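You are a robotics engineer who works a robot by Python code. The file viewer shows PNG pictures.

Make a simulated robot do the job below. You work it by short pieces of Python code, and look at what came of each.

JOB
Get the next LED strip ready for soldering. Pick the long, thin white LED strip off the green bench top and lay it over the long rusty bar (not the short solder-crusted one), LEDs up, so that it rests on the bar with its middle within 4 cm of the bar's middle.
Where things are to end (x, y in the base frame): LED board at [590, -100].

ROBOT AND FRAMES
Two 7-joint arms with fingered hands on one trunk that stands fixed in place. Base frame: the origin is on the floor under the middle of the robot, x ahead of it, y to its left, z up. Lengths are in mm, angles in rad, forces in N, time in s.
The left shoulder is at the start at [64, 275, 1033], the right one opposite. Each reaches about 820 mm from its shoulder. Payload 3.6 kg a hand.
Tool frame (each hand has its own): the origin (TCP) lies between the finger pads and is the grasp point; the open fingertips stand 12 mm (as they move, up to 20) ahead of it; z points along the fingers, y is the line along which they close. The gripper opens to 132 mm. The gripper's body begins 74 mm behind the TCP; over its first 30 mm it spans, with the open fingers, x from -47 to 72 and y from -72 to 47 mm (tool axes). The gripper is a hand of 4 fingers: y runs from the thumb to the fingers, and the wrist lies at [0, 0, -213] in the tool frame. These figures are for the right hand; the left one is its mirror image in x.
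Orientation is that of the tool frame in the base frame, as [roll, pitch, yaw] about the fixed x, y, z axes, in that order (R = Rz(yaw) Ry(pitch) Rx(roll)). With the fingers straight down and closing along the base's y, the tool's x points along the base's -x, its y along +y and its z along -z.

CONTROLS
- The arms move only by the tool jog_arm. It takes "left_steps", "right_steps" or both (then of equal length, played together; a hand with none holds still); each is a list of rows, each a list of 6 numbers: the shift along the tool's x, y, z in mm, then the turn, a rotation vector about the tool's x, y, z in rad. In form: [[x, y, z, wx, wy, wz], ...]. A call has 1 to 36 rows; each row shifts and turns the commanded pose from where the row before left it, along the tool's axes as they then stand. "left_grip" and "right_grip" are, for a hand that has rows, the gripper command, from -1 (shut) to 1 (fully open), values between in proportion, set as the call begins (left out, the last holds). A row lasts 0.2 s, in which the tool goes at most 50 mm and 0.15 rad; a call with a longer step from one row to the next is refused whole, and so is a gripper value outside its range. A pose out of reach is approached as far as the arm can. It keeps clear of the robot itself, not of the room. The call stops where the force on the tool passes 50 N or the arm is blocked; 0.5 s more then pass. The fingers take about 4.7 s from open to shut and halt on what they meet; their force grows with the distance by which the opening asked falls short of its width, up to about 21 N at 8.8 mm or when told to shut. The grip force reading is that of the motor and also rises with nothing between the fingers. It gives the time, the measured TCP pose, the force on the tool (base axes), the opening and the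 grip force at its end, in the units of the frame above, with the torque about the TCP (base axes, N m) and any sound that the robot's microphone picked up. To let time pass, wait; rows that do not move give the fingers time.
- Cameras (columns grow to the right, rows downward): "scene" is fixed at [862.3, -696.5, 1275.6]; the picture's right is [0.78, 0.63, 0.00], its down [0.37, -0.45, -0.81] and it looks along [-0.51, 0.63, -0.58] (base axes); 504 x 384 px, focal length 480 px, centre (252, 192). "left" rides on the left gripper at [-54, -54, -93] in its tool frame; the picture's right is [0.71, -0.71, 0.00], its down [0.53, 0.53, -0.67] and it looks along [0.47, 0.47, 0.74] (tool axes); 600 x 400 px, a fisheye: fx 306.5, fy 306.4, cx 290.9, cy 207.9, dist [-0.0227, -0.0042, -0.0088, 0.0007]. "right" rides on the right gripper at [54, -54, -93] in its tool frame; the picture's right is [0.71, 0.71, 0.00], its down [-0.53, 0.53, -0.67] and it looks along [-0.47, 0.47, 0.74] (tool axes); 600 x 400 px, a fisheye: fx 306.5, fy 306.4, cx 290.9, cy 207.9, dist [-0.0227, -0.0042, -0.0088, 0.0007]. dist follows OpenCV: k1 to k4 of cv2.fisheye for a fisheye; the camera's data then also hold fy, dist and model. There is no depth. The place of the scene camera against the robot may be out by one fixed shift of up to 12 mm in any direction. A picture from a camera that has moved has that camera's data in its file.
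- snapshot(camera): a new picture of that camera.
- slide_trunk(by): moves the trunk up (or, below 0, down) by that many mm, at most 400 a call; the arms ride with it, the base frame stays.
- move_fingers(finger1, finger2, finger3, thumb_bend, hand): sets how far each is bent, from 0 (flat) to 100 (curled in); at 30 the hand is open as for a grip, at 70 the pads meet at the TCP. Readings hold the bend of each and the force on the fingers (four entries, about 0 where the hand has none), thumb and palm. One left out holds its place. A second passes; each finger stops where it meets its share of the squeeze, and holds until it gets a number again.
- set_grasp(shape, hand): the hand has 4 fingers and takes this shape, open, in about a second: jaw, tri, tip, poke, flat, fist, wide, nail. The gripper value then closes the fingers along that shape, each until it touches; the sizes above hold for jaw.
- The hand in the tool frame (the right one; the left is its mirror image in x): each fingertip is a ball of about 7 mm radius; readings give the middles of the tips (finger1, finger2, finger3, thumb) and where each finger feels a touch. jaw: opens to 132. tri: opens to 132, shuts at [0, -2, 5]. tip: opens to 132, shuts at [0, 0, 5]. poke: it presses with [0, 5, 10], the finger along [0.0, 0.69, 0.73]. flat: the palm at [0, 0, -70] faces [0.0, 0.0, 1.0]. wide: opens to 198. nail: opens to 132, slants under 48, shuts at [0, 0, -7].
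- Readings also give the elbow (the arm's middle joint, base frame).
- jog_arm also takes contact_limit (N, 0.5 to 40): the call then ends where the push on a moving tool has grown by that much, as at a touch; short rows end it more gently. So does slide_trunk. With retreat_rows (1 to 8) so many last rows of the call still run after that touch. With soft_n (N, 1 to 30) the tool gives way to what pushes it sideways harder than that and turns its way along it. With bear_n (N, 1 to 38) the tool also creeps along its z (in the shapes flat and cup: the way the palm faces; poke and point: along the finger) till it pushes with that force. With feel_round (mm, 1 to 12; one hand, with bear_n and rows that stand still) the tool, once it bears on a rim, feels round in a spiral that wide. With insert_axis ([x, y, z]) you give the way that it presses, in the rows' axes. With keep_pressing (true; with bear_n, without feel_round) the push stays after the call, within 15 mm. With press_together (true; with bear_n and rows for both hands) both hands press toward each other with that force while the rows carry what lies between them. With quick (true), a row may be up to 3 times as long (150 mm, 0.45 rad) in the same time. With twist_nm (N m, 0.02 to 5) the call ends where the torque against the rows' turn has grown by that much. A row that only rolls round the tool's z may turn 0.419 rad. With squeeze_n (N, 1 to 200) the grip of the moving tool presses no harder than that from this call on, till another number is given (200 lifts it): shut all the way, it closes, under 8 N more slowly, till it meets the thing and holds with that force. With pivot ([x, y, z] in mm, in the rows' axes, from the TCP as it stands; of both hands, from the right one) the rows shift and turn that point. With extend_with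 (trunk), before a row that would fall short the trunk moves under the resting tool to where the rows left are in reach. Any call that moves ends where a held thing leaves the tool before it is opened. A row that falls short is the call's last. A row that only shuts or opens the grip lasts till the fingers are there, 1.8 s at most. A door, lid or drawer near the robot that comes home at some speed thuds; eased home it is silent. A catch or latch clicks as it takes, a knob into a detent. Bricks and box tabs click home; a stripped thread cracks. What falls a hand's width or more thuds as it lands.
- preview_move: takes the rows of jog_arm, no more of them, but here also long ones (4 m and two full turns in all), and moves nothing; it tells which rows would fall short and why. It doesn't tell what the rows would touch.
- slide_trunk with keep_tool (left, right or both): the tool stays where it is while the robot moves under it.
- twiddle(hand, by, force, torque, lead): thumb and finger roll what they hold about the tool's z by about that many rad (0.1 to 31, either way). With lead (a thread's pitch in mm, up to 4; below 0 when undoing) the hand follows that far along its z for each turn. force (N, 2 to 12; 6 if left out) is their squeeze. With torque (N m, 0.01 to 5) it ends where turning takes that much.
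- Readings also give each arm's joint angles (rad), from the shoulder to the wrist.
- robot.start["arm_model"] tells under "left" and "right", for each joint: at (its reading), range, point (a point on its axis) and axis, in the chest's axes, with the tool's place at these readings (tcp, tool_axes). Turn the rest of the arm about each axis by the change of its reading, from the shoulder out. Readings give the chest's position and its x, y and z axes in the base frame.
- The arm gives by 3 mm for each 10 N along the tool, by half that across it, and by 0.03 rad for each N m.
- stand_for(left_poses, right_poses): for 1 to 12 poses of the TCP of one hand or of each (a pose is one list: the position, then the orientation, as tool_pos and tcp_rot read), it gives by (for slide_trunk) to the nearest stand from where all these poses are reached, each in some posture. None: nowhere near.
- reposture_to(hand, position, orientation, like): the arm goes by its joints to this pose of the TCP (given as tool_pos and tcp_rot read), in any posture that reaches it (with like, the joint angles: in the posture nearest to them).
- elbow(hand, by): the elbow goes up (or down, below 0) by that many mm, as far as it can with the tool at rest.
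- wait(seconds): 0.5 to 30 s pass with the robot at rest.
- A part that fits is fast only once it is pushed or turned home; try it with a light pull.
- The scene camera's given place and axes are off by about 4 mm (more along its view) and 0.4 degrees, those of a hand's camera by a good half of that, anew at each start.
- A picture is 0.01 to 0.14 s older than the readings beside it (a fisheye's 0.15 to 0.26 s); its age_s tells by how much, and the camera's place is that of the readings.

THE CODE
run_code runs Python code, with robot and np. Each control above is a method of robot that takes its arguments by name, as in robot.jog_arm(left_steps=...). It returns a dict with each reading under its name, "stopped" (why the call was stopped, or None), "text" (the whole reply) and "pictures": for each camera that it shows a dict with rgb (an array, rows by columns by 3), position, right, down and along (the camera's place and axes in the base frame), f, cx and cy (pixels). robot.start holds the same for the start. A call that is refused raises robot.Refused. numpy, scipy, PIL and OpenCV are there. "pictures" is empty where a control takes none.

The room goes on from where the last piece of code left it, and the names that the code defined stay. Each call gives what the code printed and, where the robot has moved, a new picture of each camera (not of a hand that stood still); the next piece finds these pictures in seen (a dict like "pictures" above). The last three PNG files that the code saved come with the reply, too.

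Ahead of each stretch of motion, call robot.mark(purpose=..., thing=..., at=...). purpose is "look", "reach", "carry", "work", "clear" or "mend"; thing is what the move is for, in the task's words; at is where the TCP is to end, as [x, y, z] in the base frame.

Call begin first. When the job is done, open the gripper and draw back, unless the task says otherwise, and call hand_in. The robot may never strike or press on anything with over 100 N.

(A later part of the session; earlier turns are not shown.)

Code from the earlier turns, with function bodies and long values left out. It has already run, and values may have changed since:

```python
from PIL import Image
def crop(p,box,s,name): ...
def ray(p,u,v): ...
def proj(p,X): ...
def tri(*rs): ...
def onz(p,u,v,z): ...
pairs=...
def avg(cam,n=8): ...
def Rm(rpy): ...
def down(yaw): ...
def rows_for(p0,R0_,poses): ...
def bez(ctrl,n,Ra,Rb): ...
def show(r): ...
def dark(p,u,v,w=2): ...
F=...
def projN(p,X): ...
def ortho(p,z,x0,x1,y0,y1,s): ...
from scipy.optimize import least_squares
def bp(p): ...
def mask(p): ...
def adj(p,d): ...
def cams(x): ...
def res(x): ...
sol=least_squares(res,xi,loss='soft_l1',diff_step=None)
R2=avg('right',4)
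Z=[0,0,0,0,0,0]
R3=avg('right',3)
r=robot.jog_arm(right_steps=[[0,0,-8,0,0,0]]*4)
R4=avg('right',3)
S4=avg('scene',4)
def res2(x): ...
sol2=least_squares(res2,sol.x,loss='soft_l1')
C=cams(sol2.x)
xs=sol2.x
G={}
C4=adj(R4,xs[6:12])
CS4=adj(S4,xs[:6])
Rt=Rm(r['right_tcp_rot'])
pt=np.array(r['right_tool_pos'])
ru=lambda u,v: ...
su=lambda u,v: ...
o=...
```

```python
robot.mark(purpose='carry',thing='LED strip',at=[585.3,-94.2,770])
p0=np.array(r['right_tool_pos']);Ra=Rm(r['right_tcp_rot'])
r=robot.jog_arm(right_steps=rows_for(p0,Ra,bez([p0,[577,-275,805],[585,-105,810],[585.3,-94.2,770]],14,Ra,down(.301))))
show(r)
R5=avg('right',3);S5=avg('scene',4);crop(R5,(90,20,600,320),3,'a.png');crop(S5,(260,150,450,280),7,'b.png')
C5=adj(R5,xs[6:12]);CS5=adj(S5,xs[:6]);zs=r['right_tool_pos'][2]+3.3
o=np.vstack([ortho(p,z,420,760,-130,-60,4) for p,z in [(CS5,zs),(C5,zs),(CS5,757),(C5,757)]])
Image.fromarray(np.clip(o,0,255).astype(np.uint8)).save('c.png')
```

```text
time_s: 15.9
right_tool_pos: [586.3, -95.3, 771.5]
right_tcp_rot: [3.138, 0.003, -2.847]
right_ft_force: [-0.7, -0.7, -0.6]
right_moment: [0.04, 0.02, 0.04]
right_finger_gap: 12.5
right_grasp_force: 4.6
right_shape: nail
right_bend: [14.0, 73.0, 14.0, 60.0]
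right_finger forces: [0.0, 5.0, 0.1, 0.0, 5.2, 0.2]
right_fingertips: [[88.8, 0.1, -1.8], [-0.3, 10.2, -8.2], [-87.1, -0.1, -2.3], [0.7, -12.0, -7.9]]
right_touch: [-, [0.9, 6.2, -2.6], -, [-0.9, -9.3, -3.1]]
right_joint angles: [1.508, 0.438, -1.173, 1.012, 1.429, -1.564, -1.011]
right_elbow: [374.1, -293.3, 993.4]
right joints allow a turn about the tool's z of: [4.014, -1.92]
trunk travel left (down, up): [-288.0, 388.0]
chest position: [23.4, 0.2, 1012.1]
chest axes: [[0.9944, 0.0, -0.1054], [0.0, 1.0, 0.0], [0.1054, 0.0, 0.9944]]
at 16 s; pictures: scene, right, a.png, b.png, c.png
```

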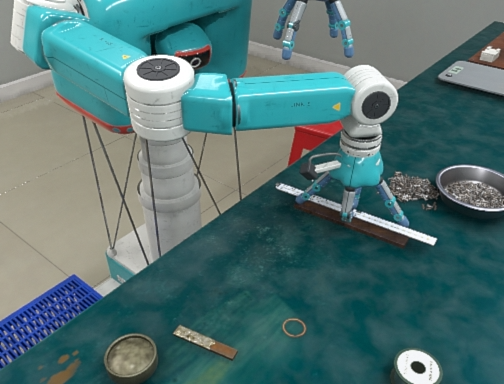

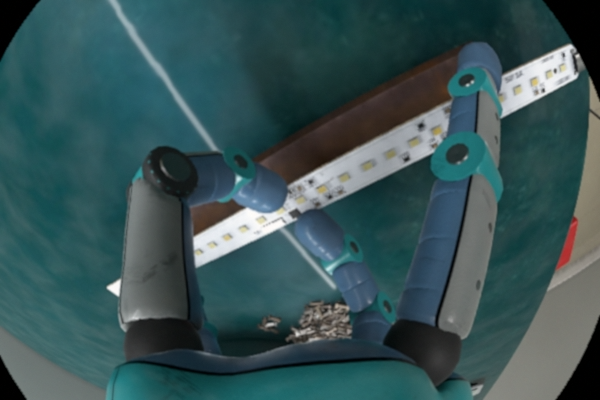

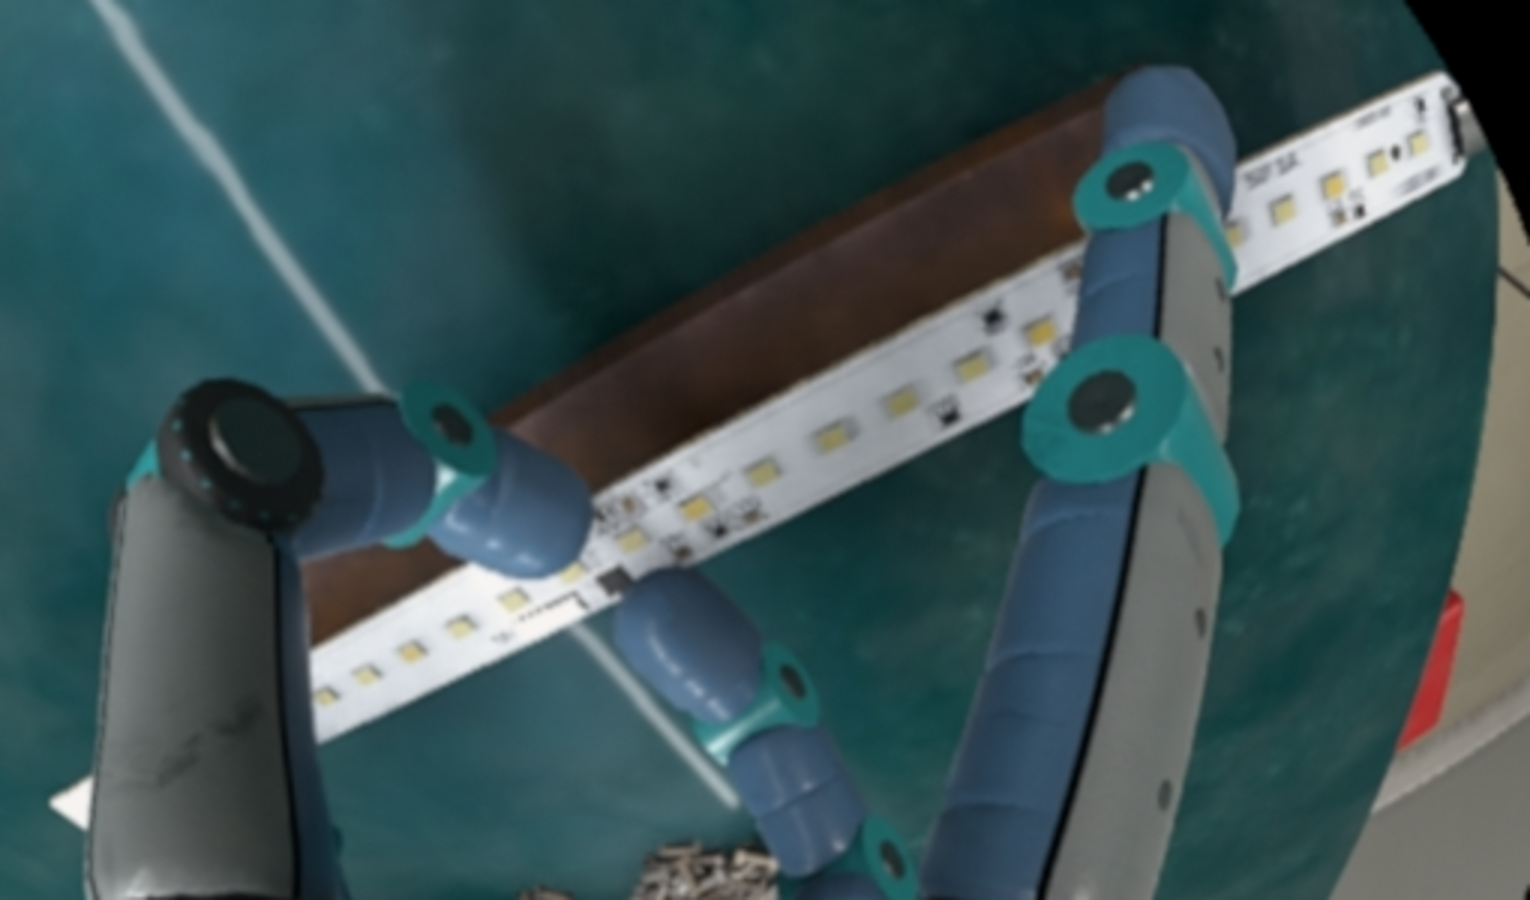

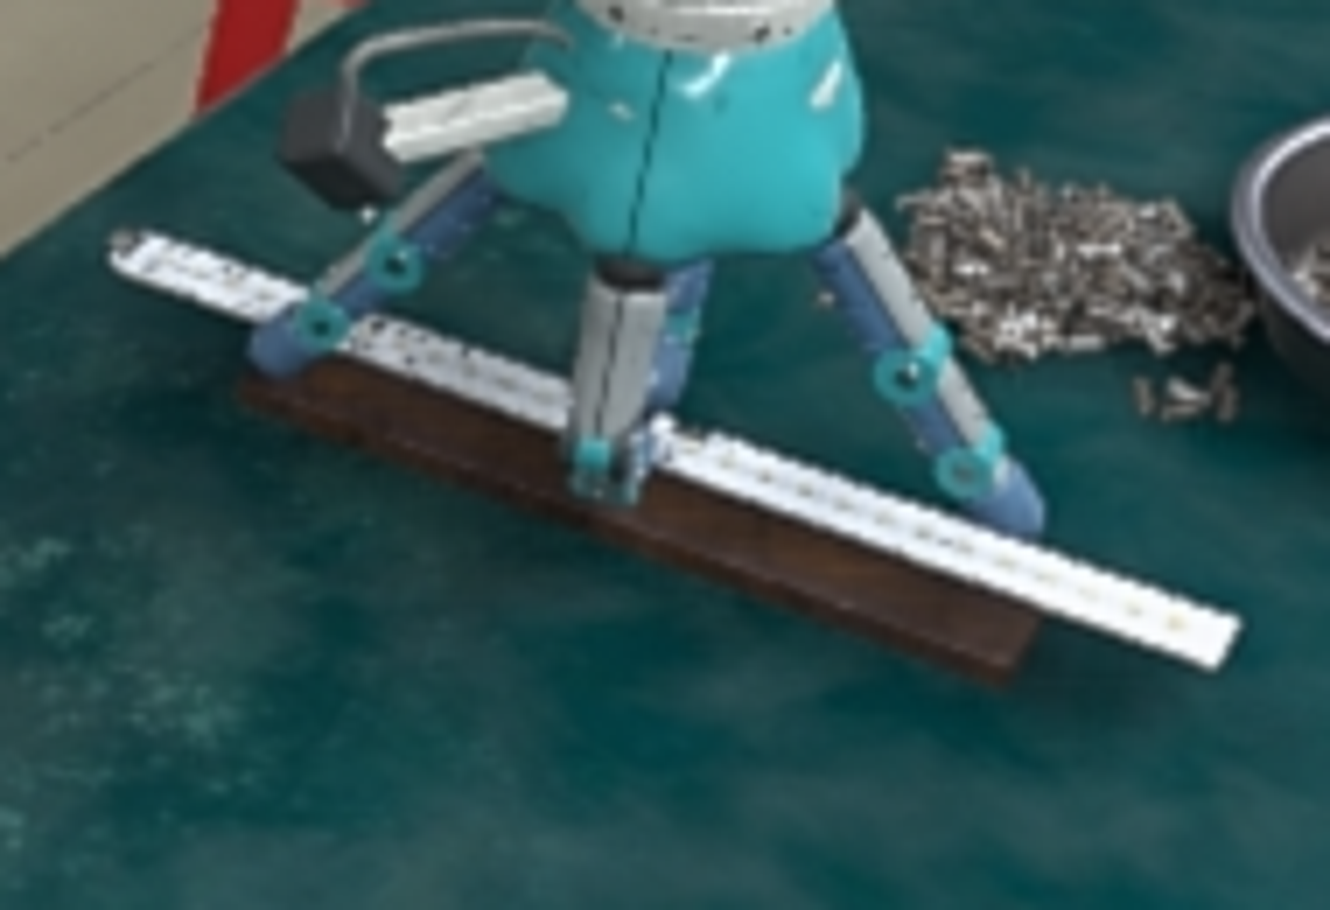

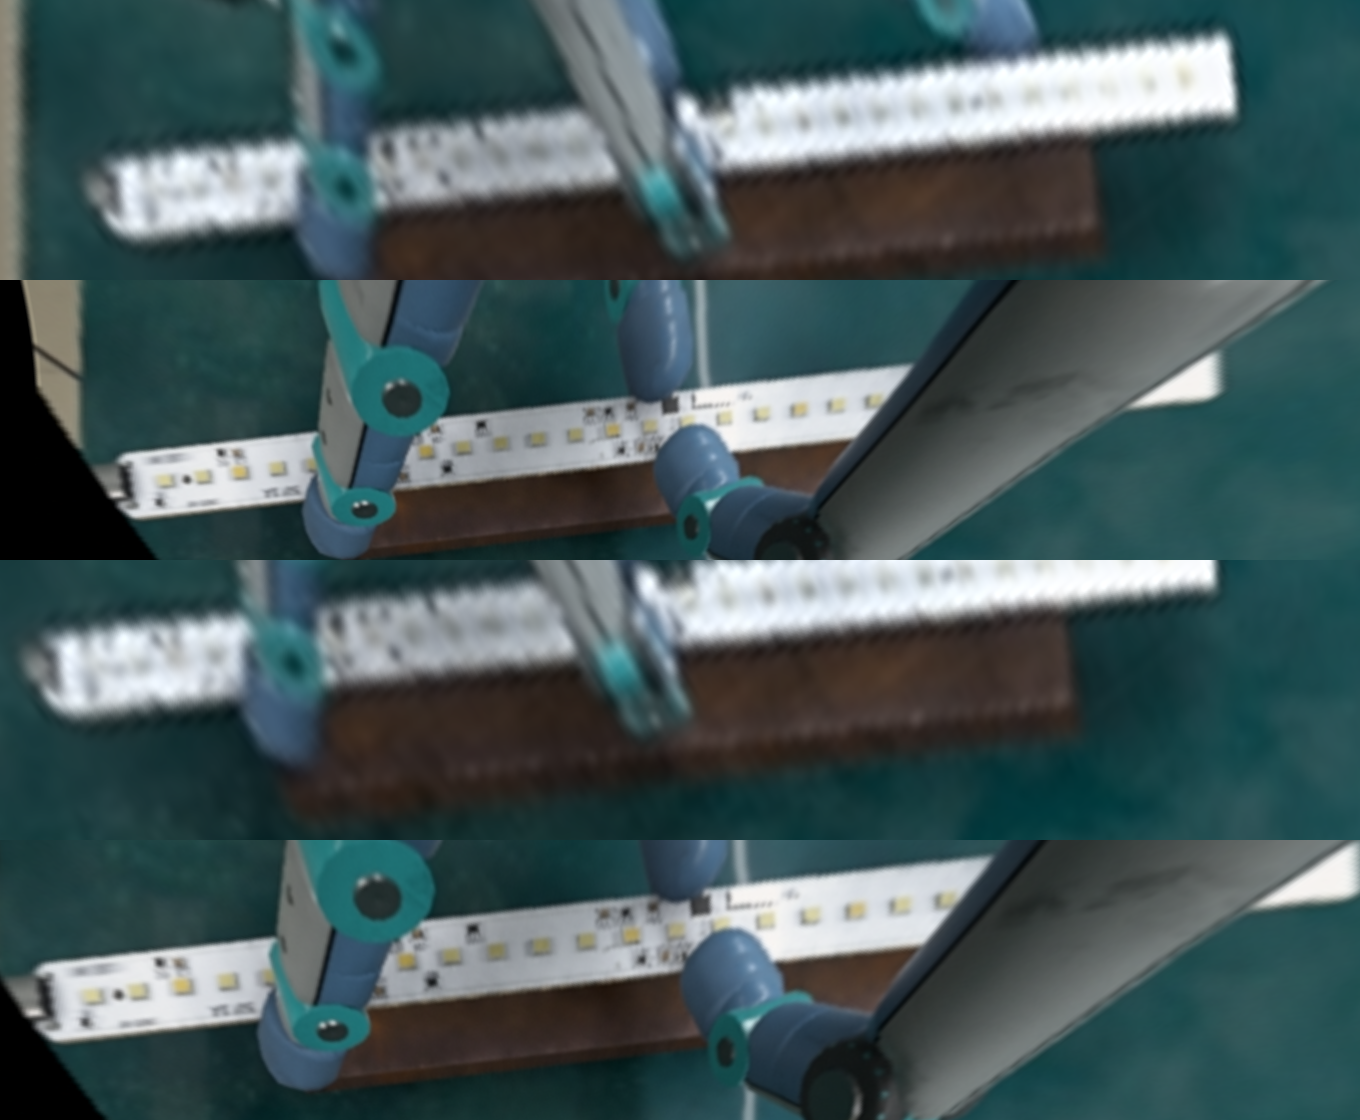

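```python
robot.mark(purpose='carry',thing='LED strip',at=[586.5,-95,757])
p0=np.array(r['right_tool_pos']);Ra=Rm(r['right_tcp_rot'])
zs_=[768,764.5,762,760.5,759.3,758.3,757.5,756.8]
poses=[(np.array([586.8,-95.3,z]),Ra) for z in zs_]
r=robot.jog_arm(right_steps=rows_for(p0,Ra,poses),contact_limit=2.5)
show(r)
R6=avg('right',3);S6=avg('scene',4);crop(R6,(90,20,600,320),3,'a.png');crop(S6,(260,150,450,280),7,'b.png')
```

```text
time_s: 17.7
right_tool_pos: [584.8, -93.0, 760.1]
right_tcp_rot: [3.136, 0.0, -2.842]
right_ft_force: [1.5, -1.1, 1.0]
right_moment: [-0.05, 0.1, 0.1]
right_finger_gap: 12.5
right_grasp_force: 5.5
right_shape: nail
right_bend: [13.0, 73.0, 14.0, 60.0]
right_finger forces: [1.3, 4.8, 0.0, 0.1, 5.3, 0.1]
right_fingertips: [[87.9, 0.0, -3.3], [-0.3, 10.2, -8.2], [-87.1, -0.1, -2.3], [0.7, -12.0, -7.9]]
right_touch: [[88.4, 2.1, 3.0], [0.6, 7.3, -3.0], -, [-1.5, -9.0, -3.8]]
right_joint angles: [1.492, 0.426, -1.176, 0.997, 1.419, -1.55, -1.021]
right_elbow: [375.9, -292.5, 987.6]
right joints allow a turn about the tool's z of: [4.014, -1.92]
trunk travel left (down, up): [-289.0, 387.0]
chest position: [23.3, 0.2, 1012.1]
chest axes: [[0.9944, 0.0, -0.1053], [0.0, 1.0, 0.0], [0.1053, 0.0, 0.9944]]
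stopped in row 6 (right hand): the force on the tool changed by as much as was asked; the commanded pose now lies on the row's line, as far along as the tool got
at 18 s; pictures: scene, right, a.png, b.png
```

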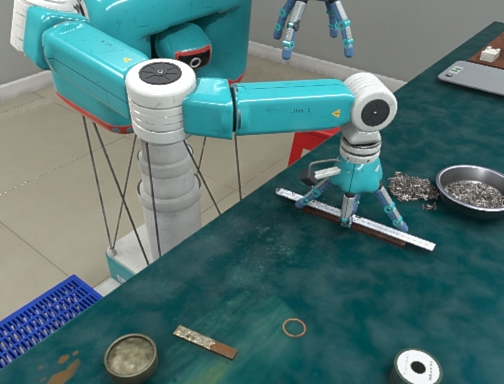

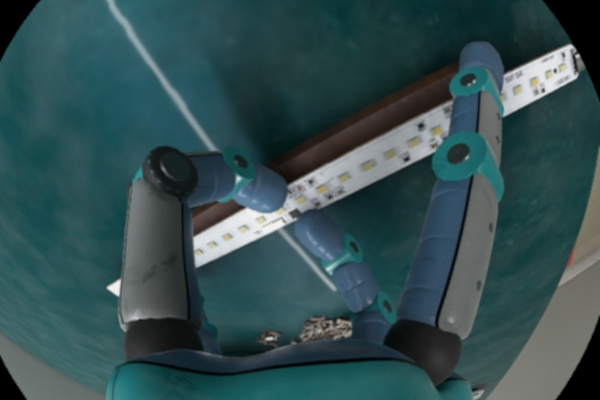

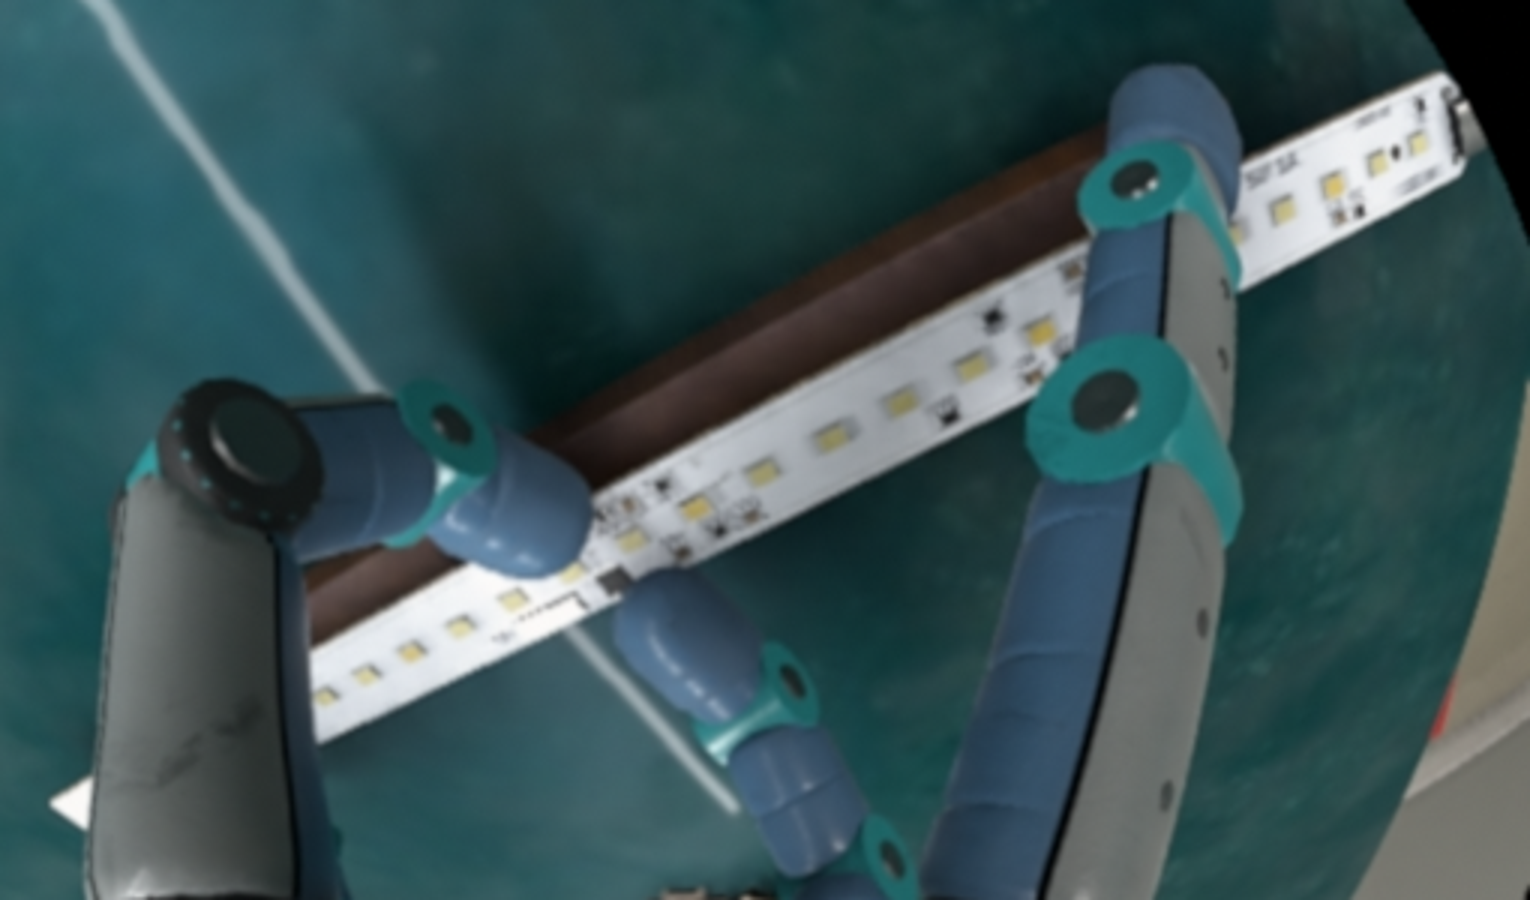

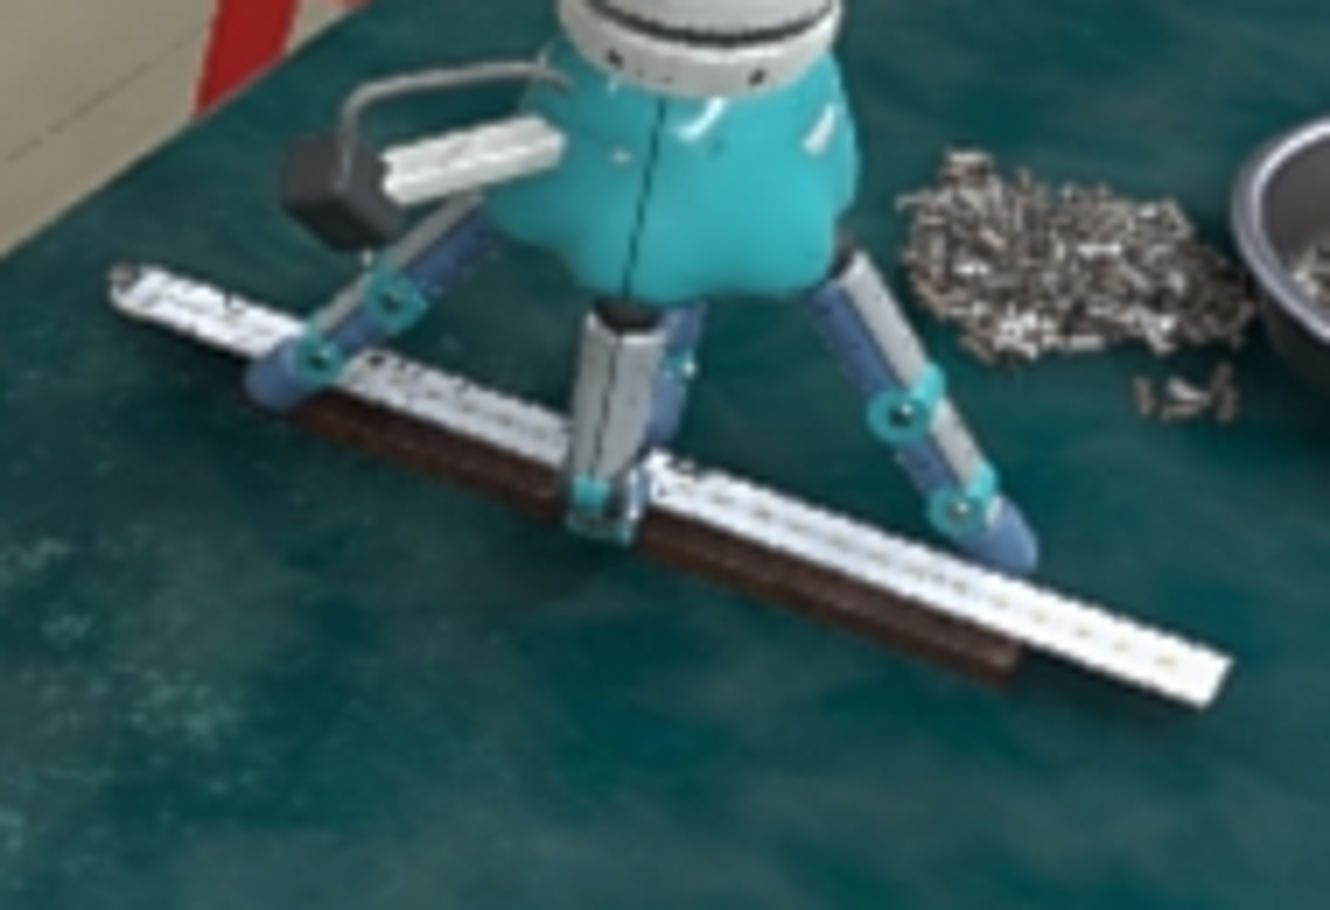

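```python
robot.mark(purpose='carry',thing='LED strip',at=[585.5,-94,757.5])
r=robot.jog_arm(right_steps=[[0,-.2,1.3,0,0,0]]*2,contact_limit=5)
show(r)
R7=avg('right',3);crop(R7,(90,20,600,320),3,'a.png')
```

```text
time_s: 18.4
right_tool_pos: [586.0, -95.4, 759.4]
right_tcp_rot: [3.136, 0.0, -2.84]
right_ft_force: [1.5, -1.8, 3.7]
right_moment: [-0.08, 0.24, 0.11]
right_finger_gap: 12.5
right_grasp_force: 5.0
right_shape: nail
right_bend: [13.0, 73.0, 14.0, 60.0]
right_finger forces: [3.2, 4.9, 0.4, 0.0, 5.3, 0.1]
right_fingertips: [[89.2, -0.5, -3.2], [-0.3, 10.2, -8.2], [-87.6, 1.1, -1.9], [0.7, -12.0, -7.9]]
right_touch: [[88.1, 1.7, 2.0], [1.3, 6.8, -2.5], [-87.1, -4.6, 1.1], [-2.1, -9.1, -2.2]]
right_joint angles: [1.492, 0.424, -1.178, 0.993, 1.417, -1.55, -1.023]
right_elbow: [371.8, -292.8, 984.9]
right joints allow a turn about the tool's z of: [4.014, -1.92]
trunk travel left (down, up): [-289.0, 387.0]
chest position: [23.3, 0.2, 1012.1]
chest axes: [[0.9945, 0.0, -0.1052], [0.0, 1.0, 0.0], [0.1052, 0.0, 0.9945]]
at 18 s; pictures: scene, a.png
```

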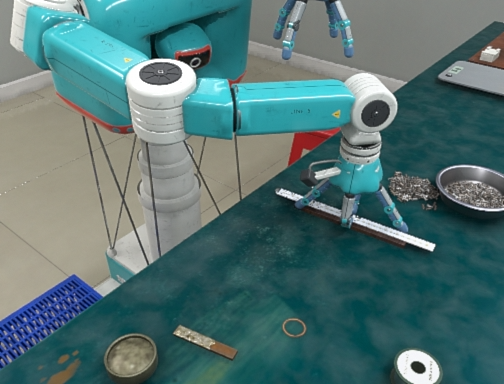

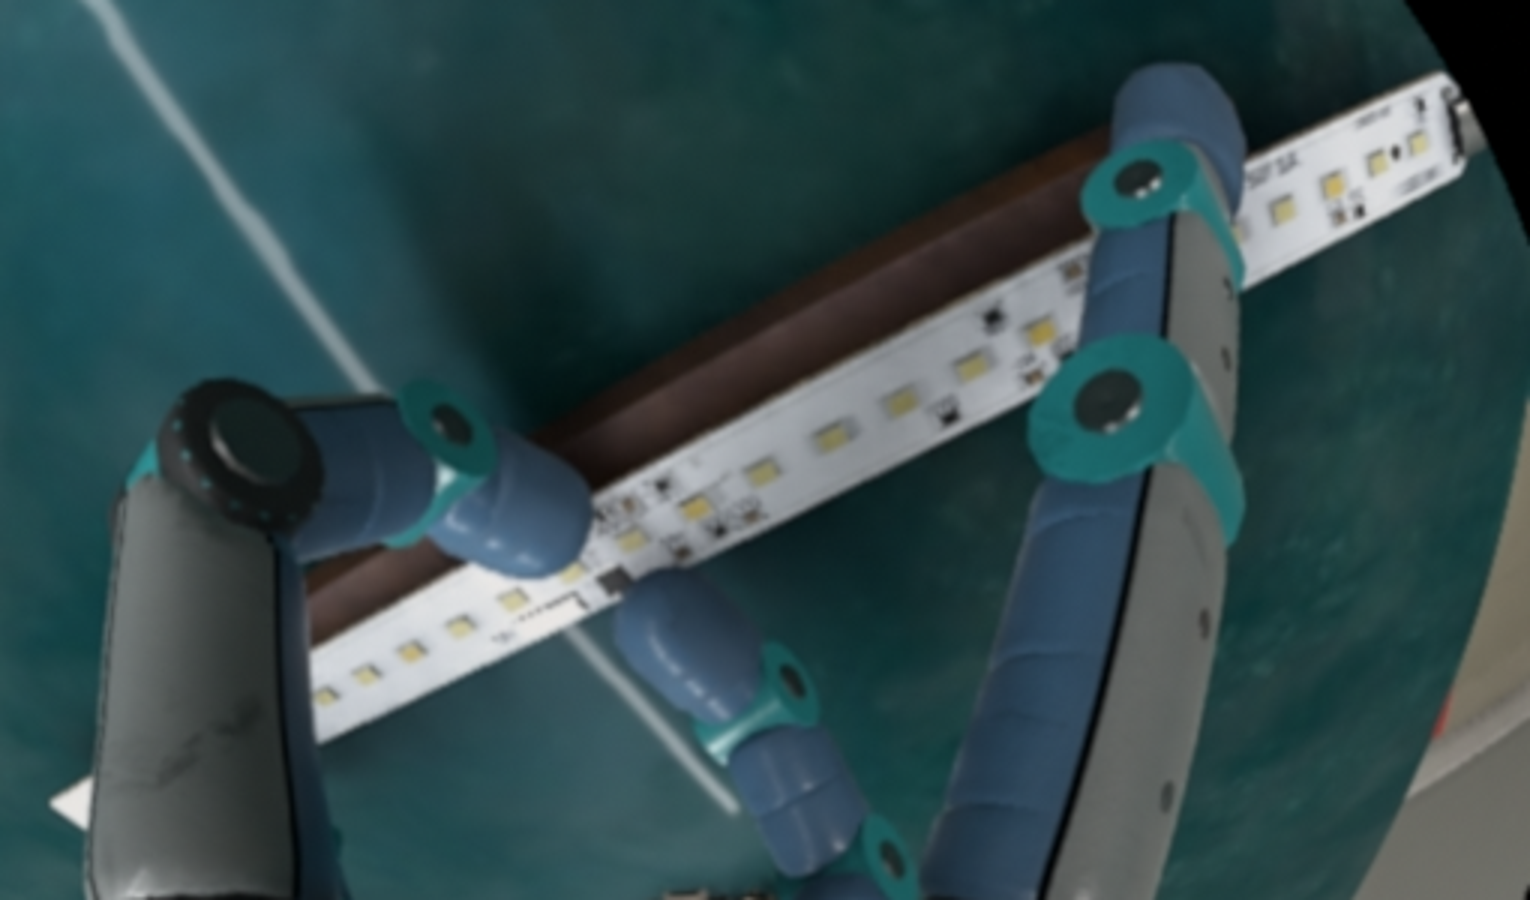

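```python
robot.mark(purpose='clear',thing='LED strip',at=[586,-95,759])
r=robot.jog_arm(right_steps=[Z],right_grip=-0.52)
show(r)
R8=avg('right',3);S8=avg('scene',4);crop(R8,(90,20,600,320),3,'a.png');crop(S8,(260,150,450,280),7,'b.png')
```

```text
time_s: 19.9
right_tool_pos: [585.6, -95.1, 757.3]
right_tcp_rot: [3.136, 0.004, -2.845]
right_ft_force: [0.2, 0.2, -0.3]
right_mean force: [0.45, -0.21, 1.96]
right_moment: [0.04, 0.02, 0.0]
right_finger_gap: 30.7
right_grasp_force: 0.1
right_shape: nail
right_bend: [4.0, 65.0, 8.0, 54.0]
right_finger forces: [0.0, 0.1, 0.1, 0.0, 0.0, 0.0]
right_fingertips: [[96.6, 0.1, -10.1], [-0.3, 22.4, -7.5], [-92.9, 0.3, -6.5], [-0.1, -23.2, -5.8]]
right_joint angles: [1.489, 0.424, -1.178, 0.993, 1.414, -1.543, -1.021]
right_elbow: [373.5, -293.3, 982.4]
right joints allow a turn about the tool's z of: [4.014, -1.92]
trunk travel left (down, up): [-289.0, 387.0]
chest position: [23.4, 0.2, 1012.1]
chest axes: [[0.9944, 0.0, -0.1054], [0.0, 1.0, 0.0], [0.1054, 0.0, 0.9944]]
at 20 s; pictures: scene, right, a.png, b.png
```

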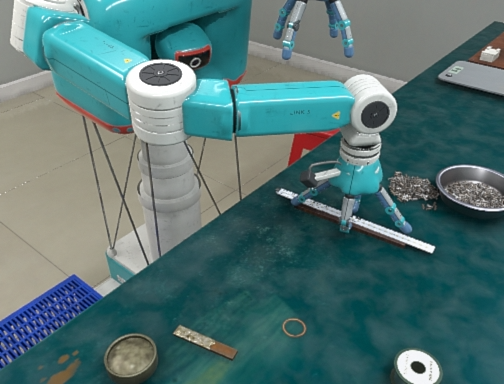

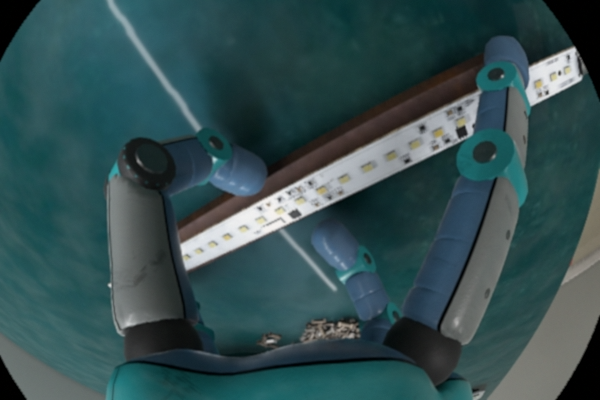

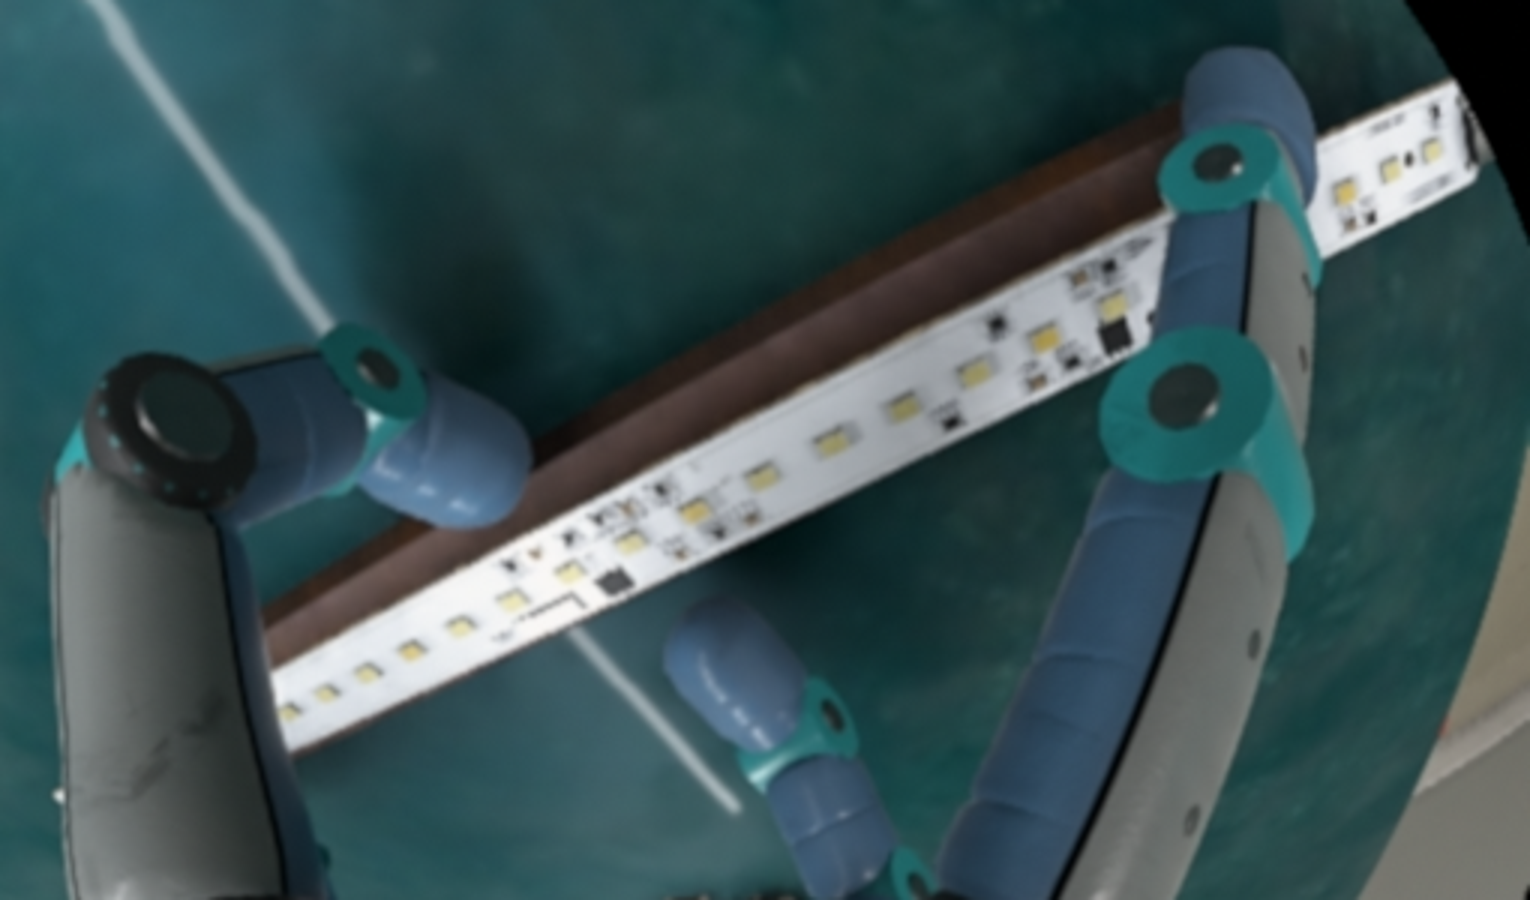

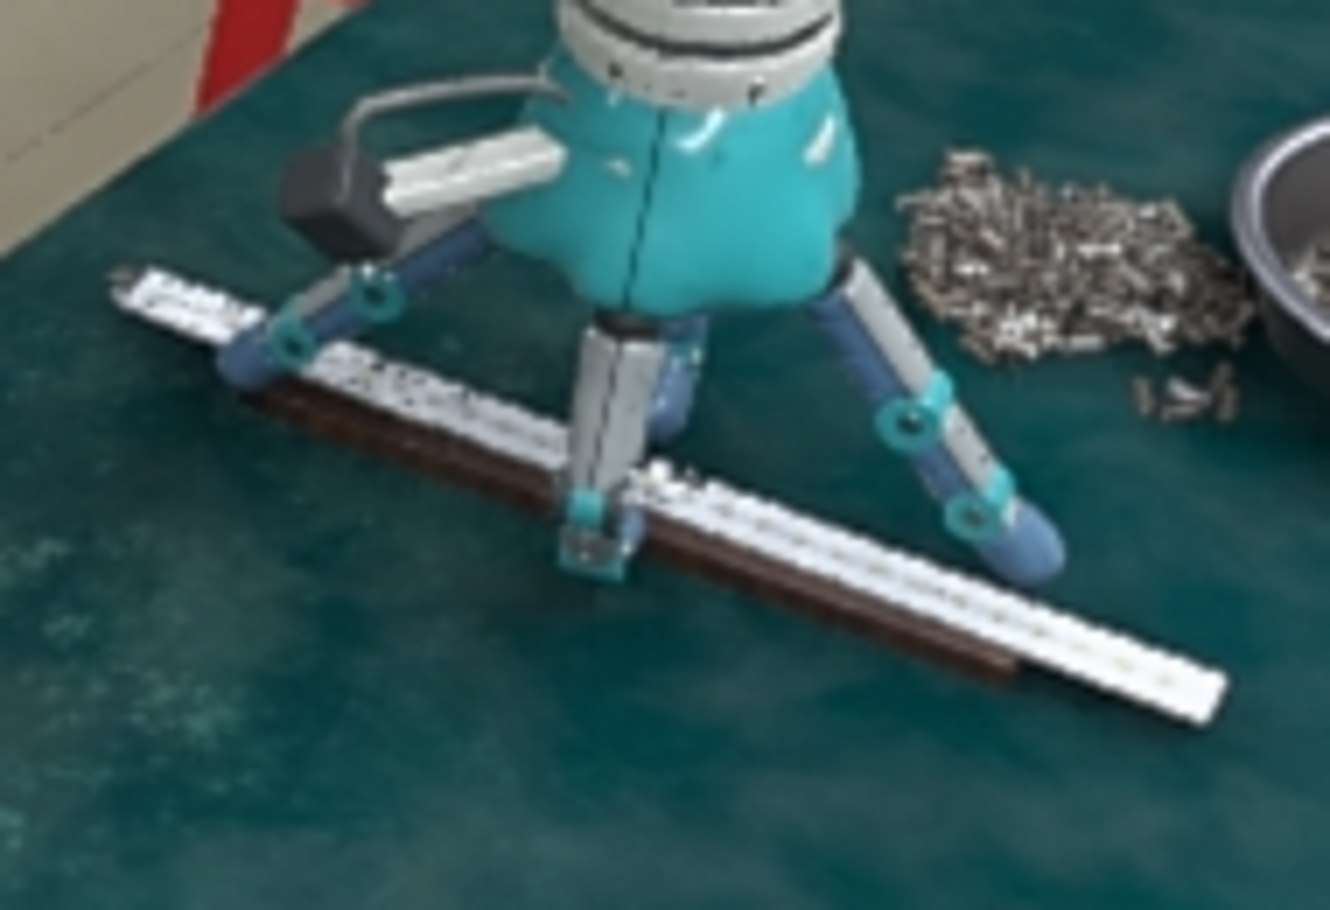

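```python
robot.mark(purpose='clear',thing='LED strip',at=[530,-210,900])
p0=np.array(r['right_tool_pos']);Ra=Rm(r['right_tcp_rot'])
r=robot.jog_arm(right_steps=rows_for(p0,Ra,bez([p0,p0+[0,0,60],p0+[0,0,115],[530,-210,900]],10,Ra,Ra)),right_grip=1)
show(r)
S9=avg('scene',5);R9=avg('right',3);crop(S9,(260,160,450,280),7,'b.png')
C9=adj(R9,xs[6:12]);CS9=adj(S9,xs[:6])
o=np.vstack([ortho(p,z,420,760,-140,-50,4) for p,z in [(CS9,760),(C9,760),(C['S'],760)]])
Image.fromarray(np.clip(o,0,255).astype(np.uint8)).save('c.png')
```

```text
time_s: 22.1
right_tool_pos: [530.1, -208.7, 900.3]
right_tcp_rot: [3.138, 0.0, -2.845]
right_ft_force: [0.5, 0.3, -0.6]
right_moment: [-0.01, 0.02, 0.0]
right_finger_gap: 131.8
right_grasp_force: 0.1
right_shape: nail
right_bend: [4.0, 30.0, 8.0, 30.0]
right_finger forces: [0.0, 0.0, 0.1, 0.0, 0.1, 0.0]
right_fingertips: [[96.6, 0.1, -10.1], [-0.1, 73.7, 4.1], [-92.9, 0.3, -6.5], [-0.5, -73.7, 4.7]]
right_joint angles: [1.538, 0.881, -1.012, 1.496, 1.604, -1.805, -0.925]
right_elbow: [340.1, -418.4, 1047.6]
right joints allow a turn about the tool's z of: [3.84, -1.92]
trunk travel left (down, up): [-289.0, 387.0]
chest position: [23.4, 0.1, 1011.4]
chest axes: [[0.9944, 0.0, -0.1058], [0.0, 1.0, 0.0001], [0.1058, -0.0001, 0.9944]]
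at 22 s; pictures: scene, right, b.png, c.png
```

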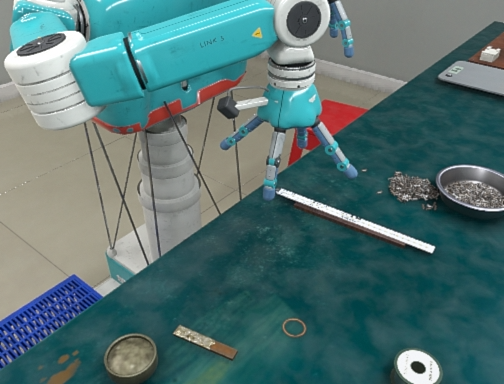

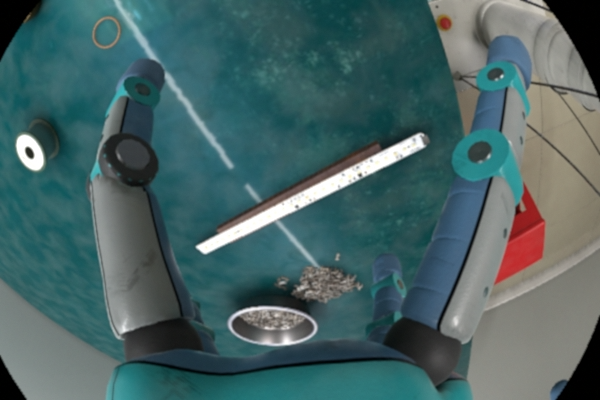

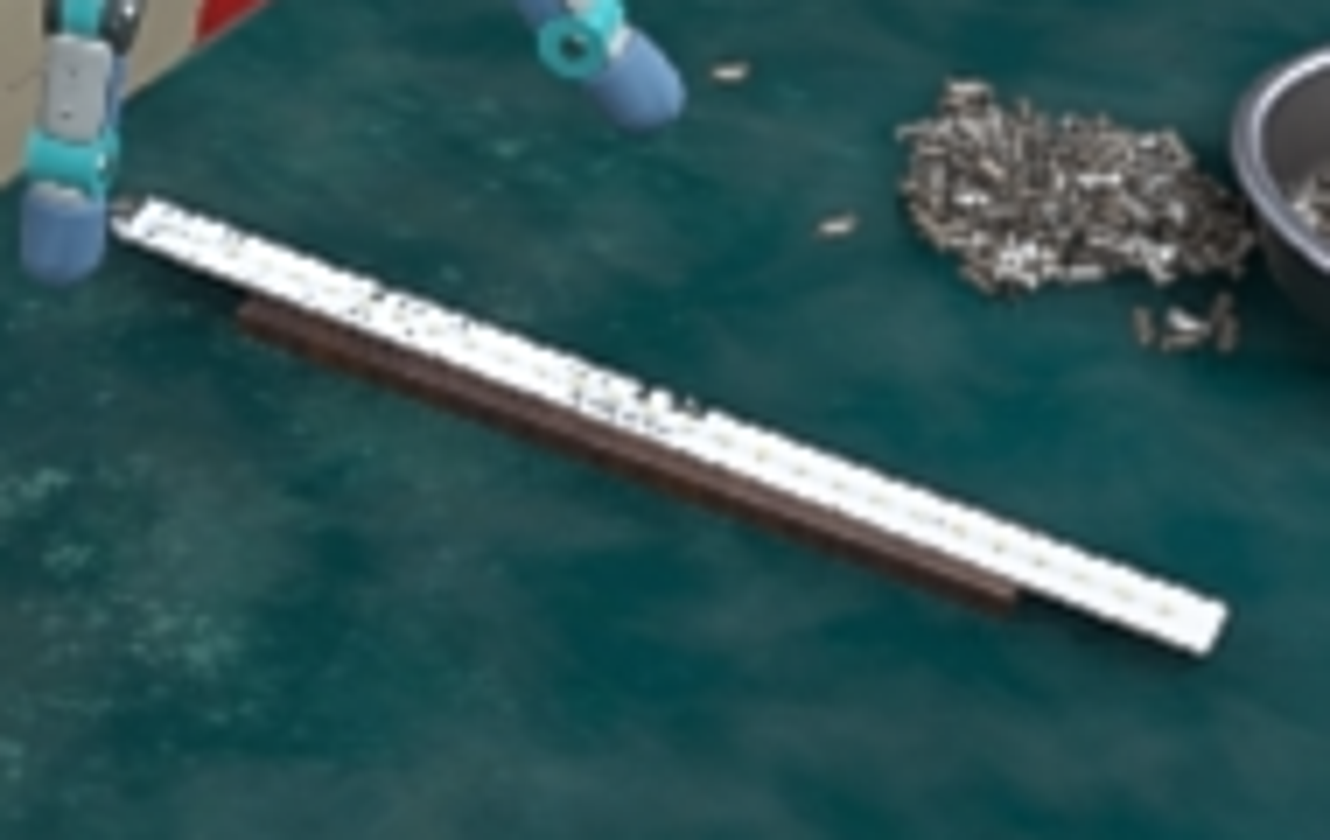

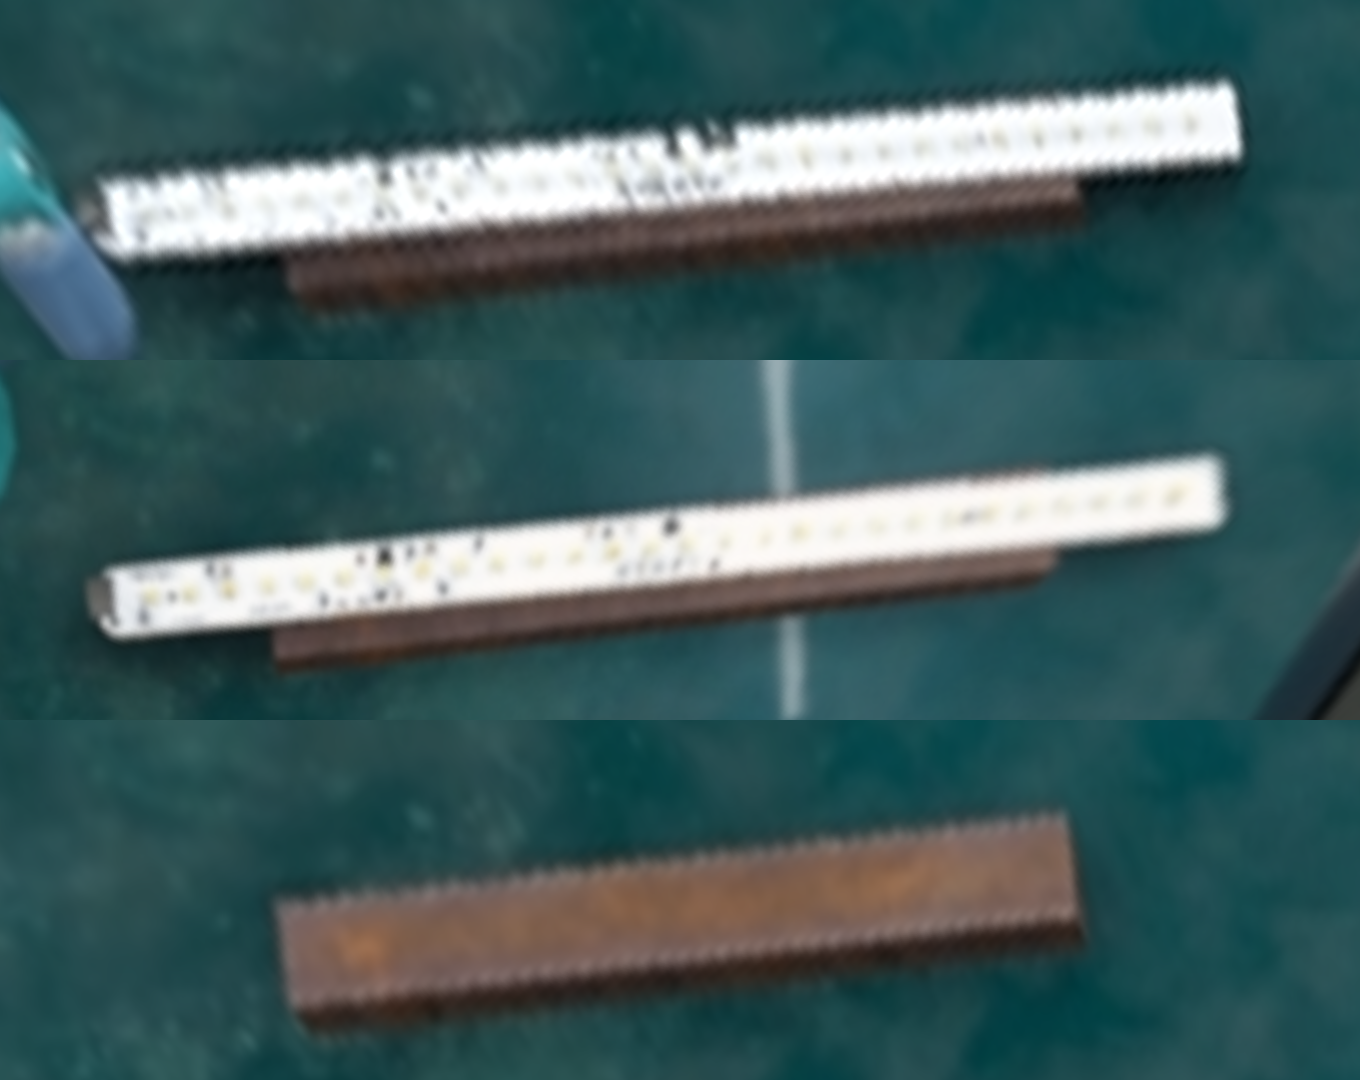

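Request:
hand_in()

```text
Handed in.
```

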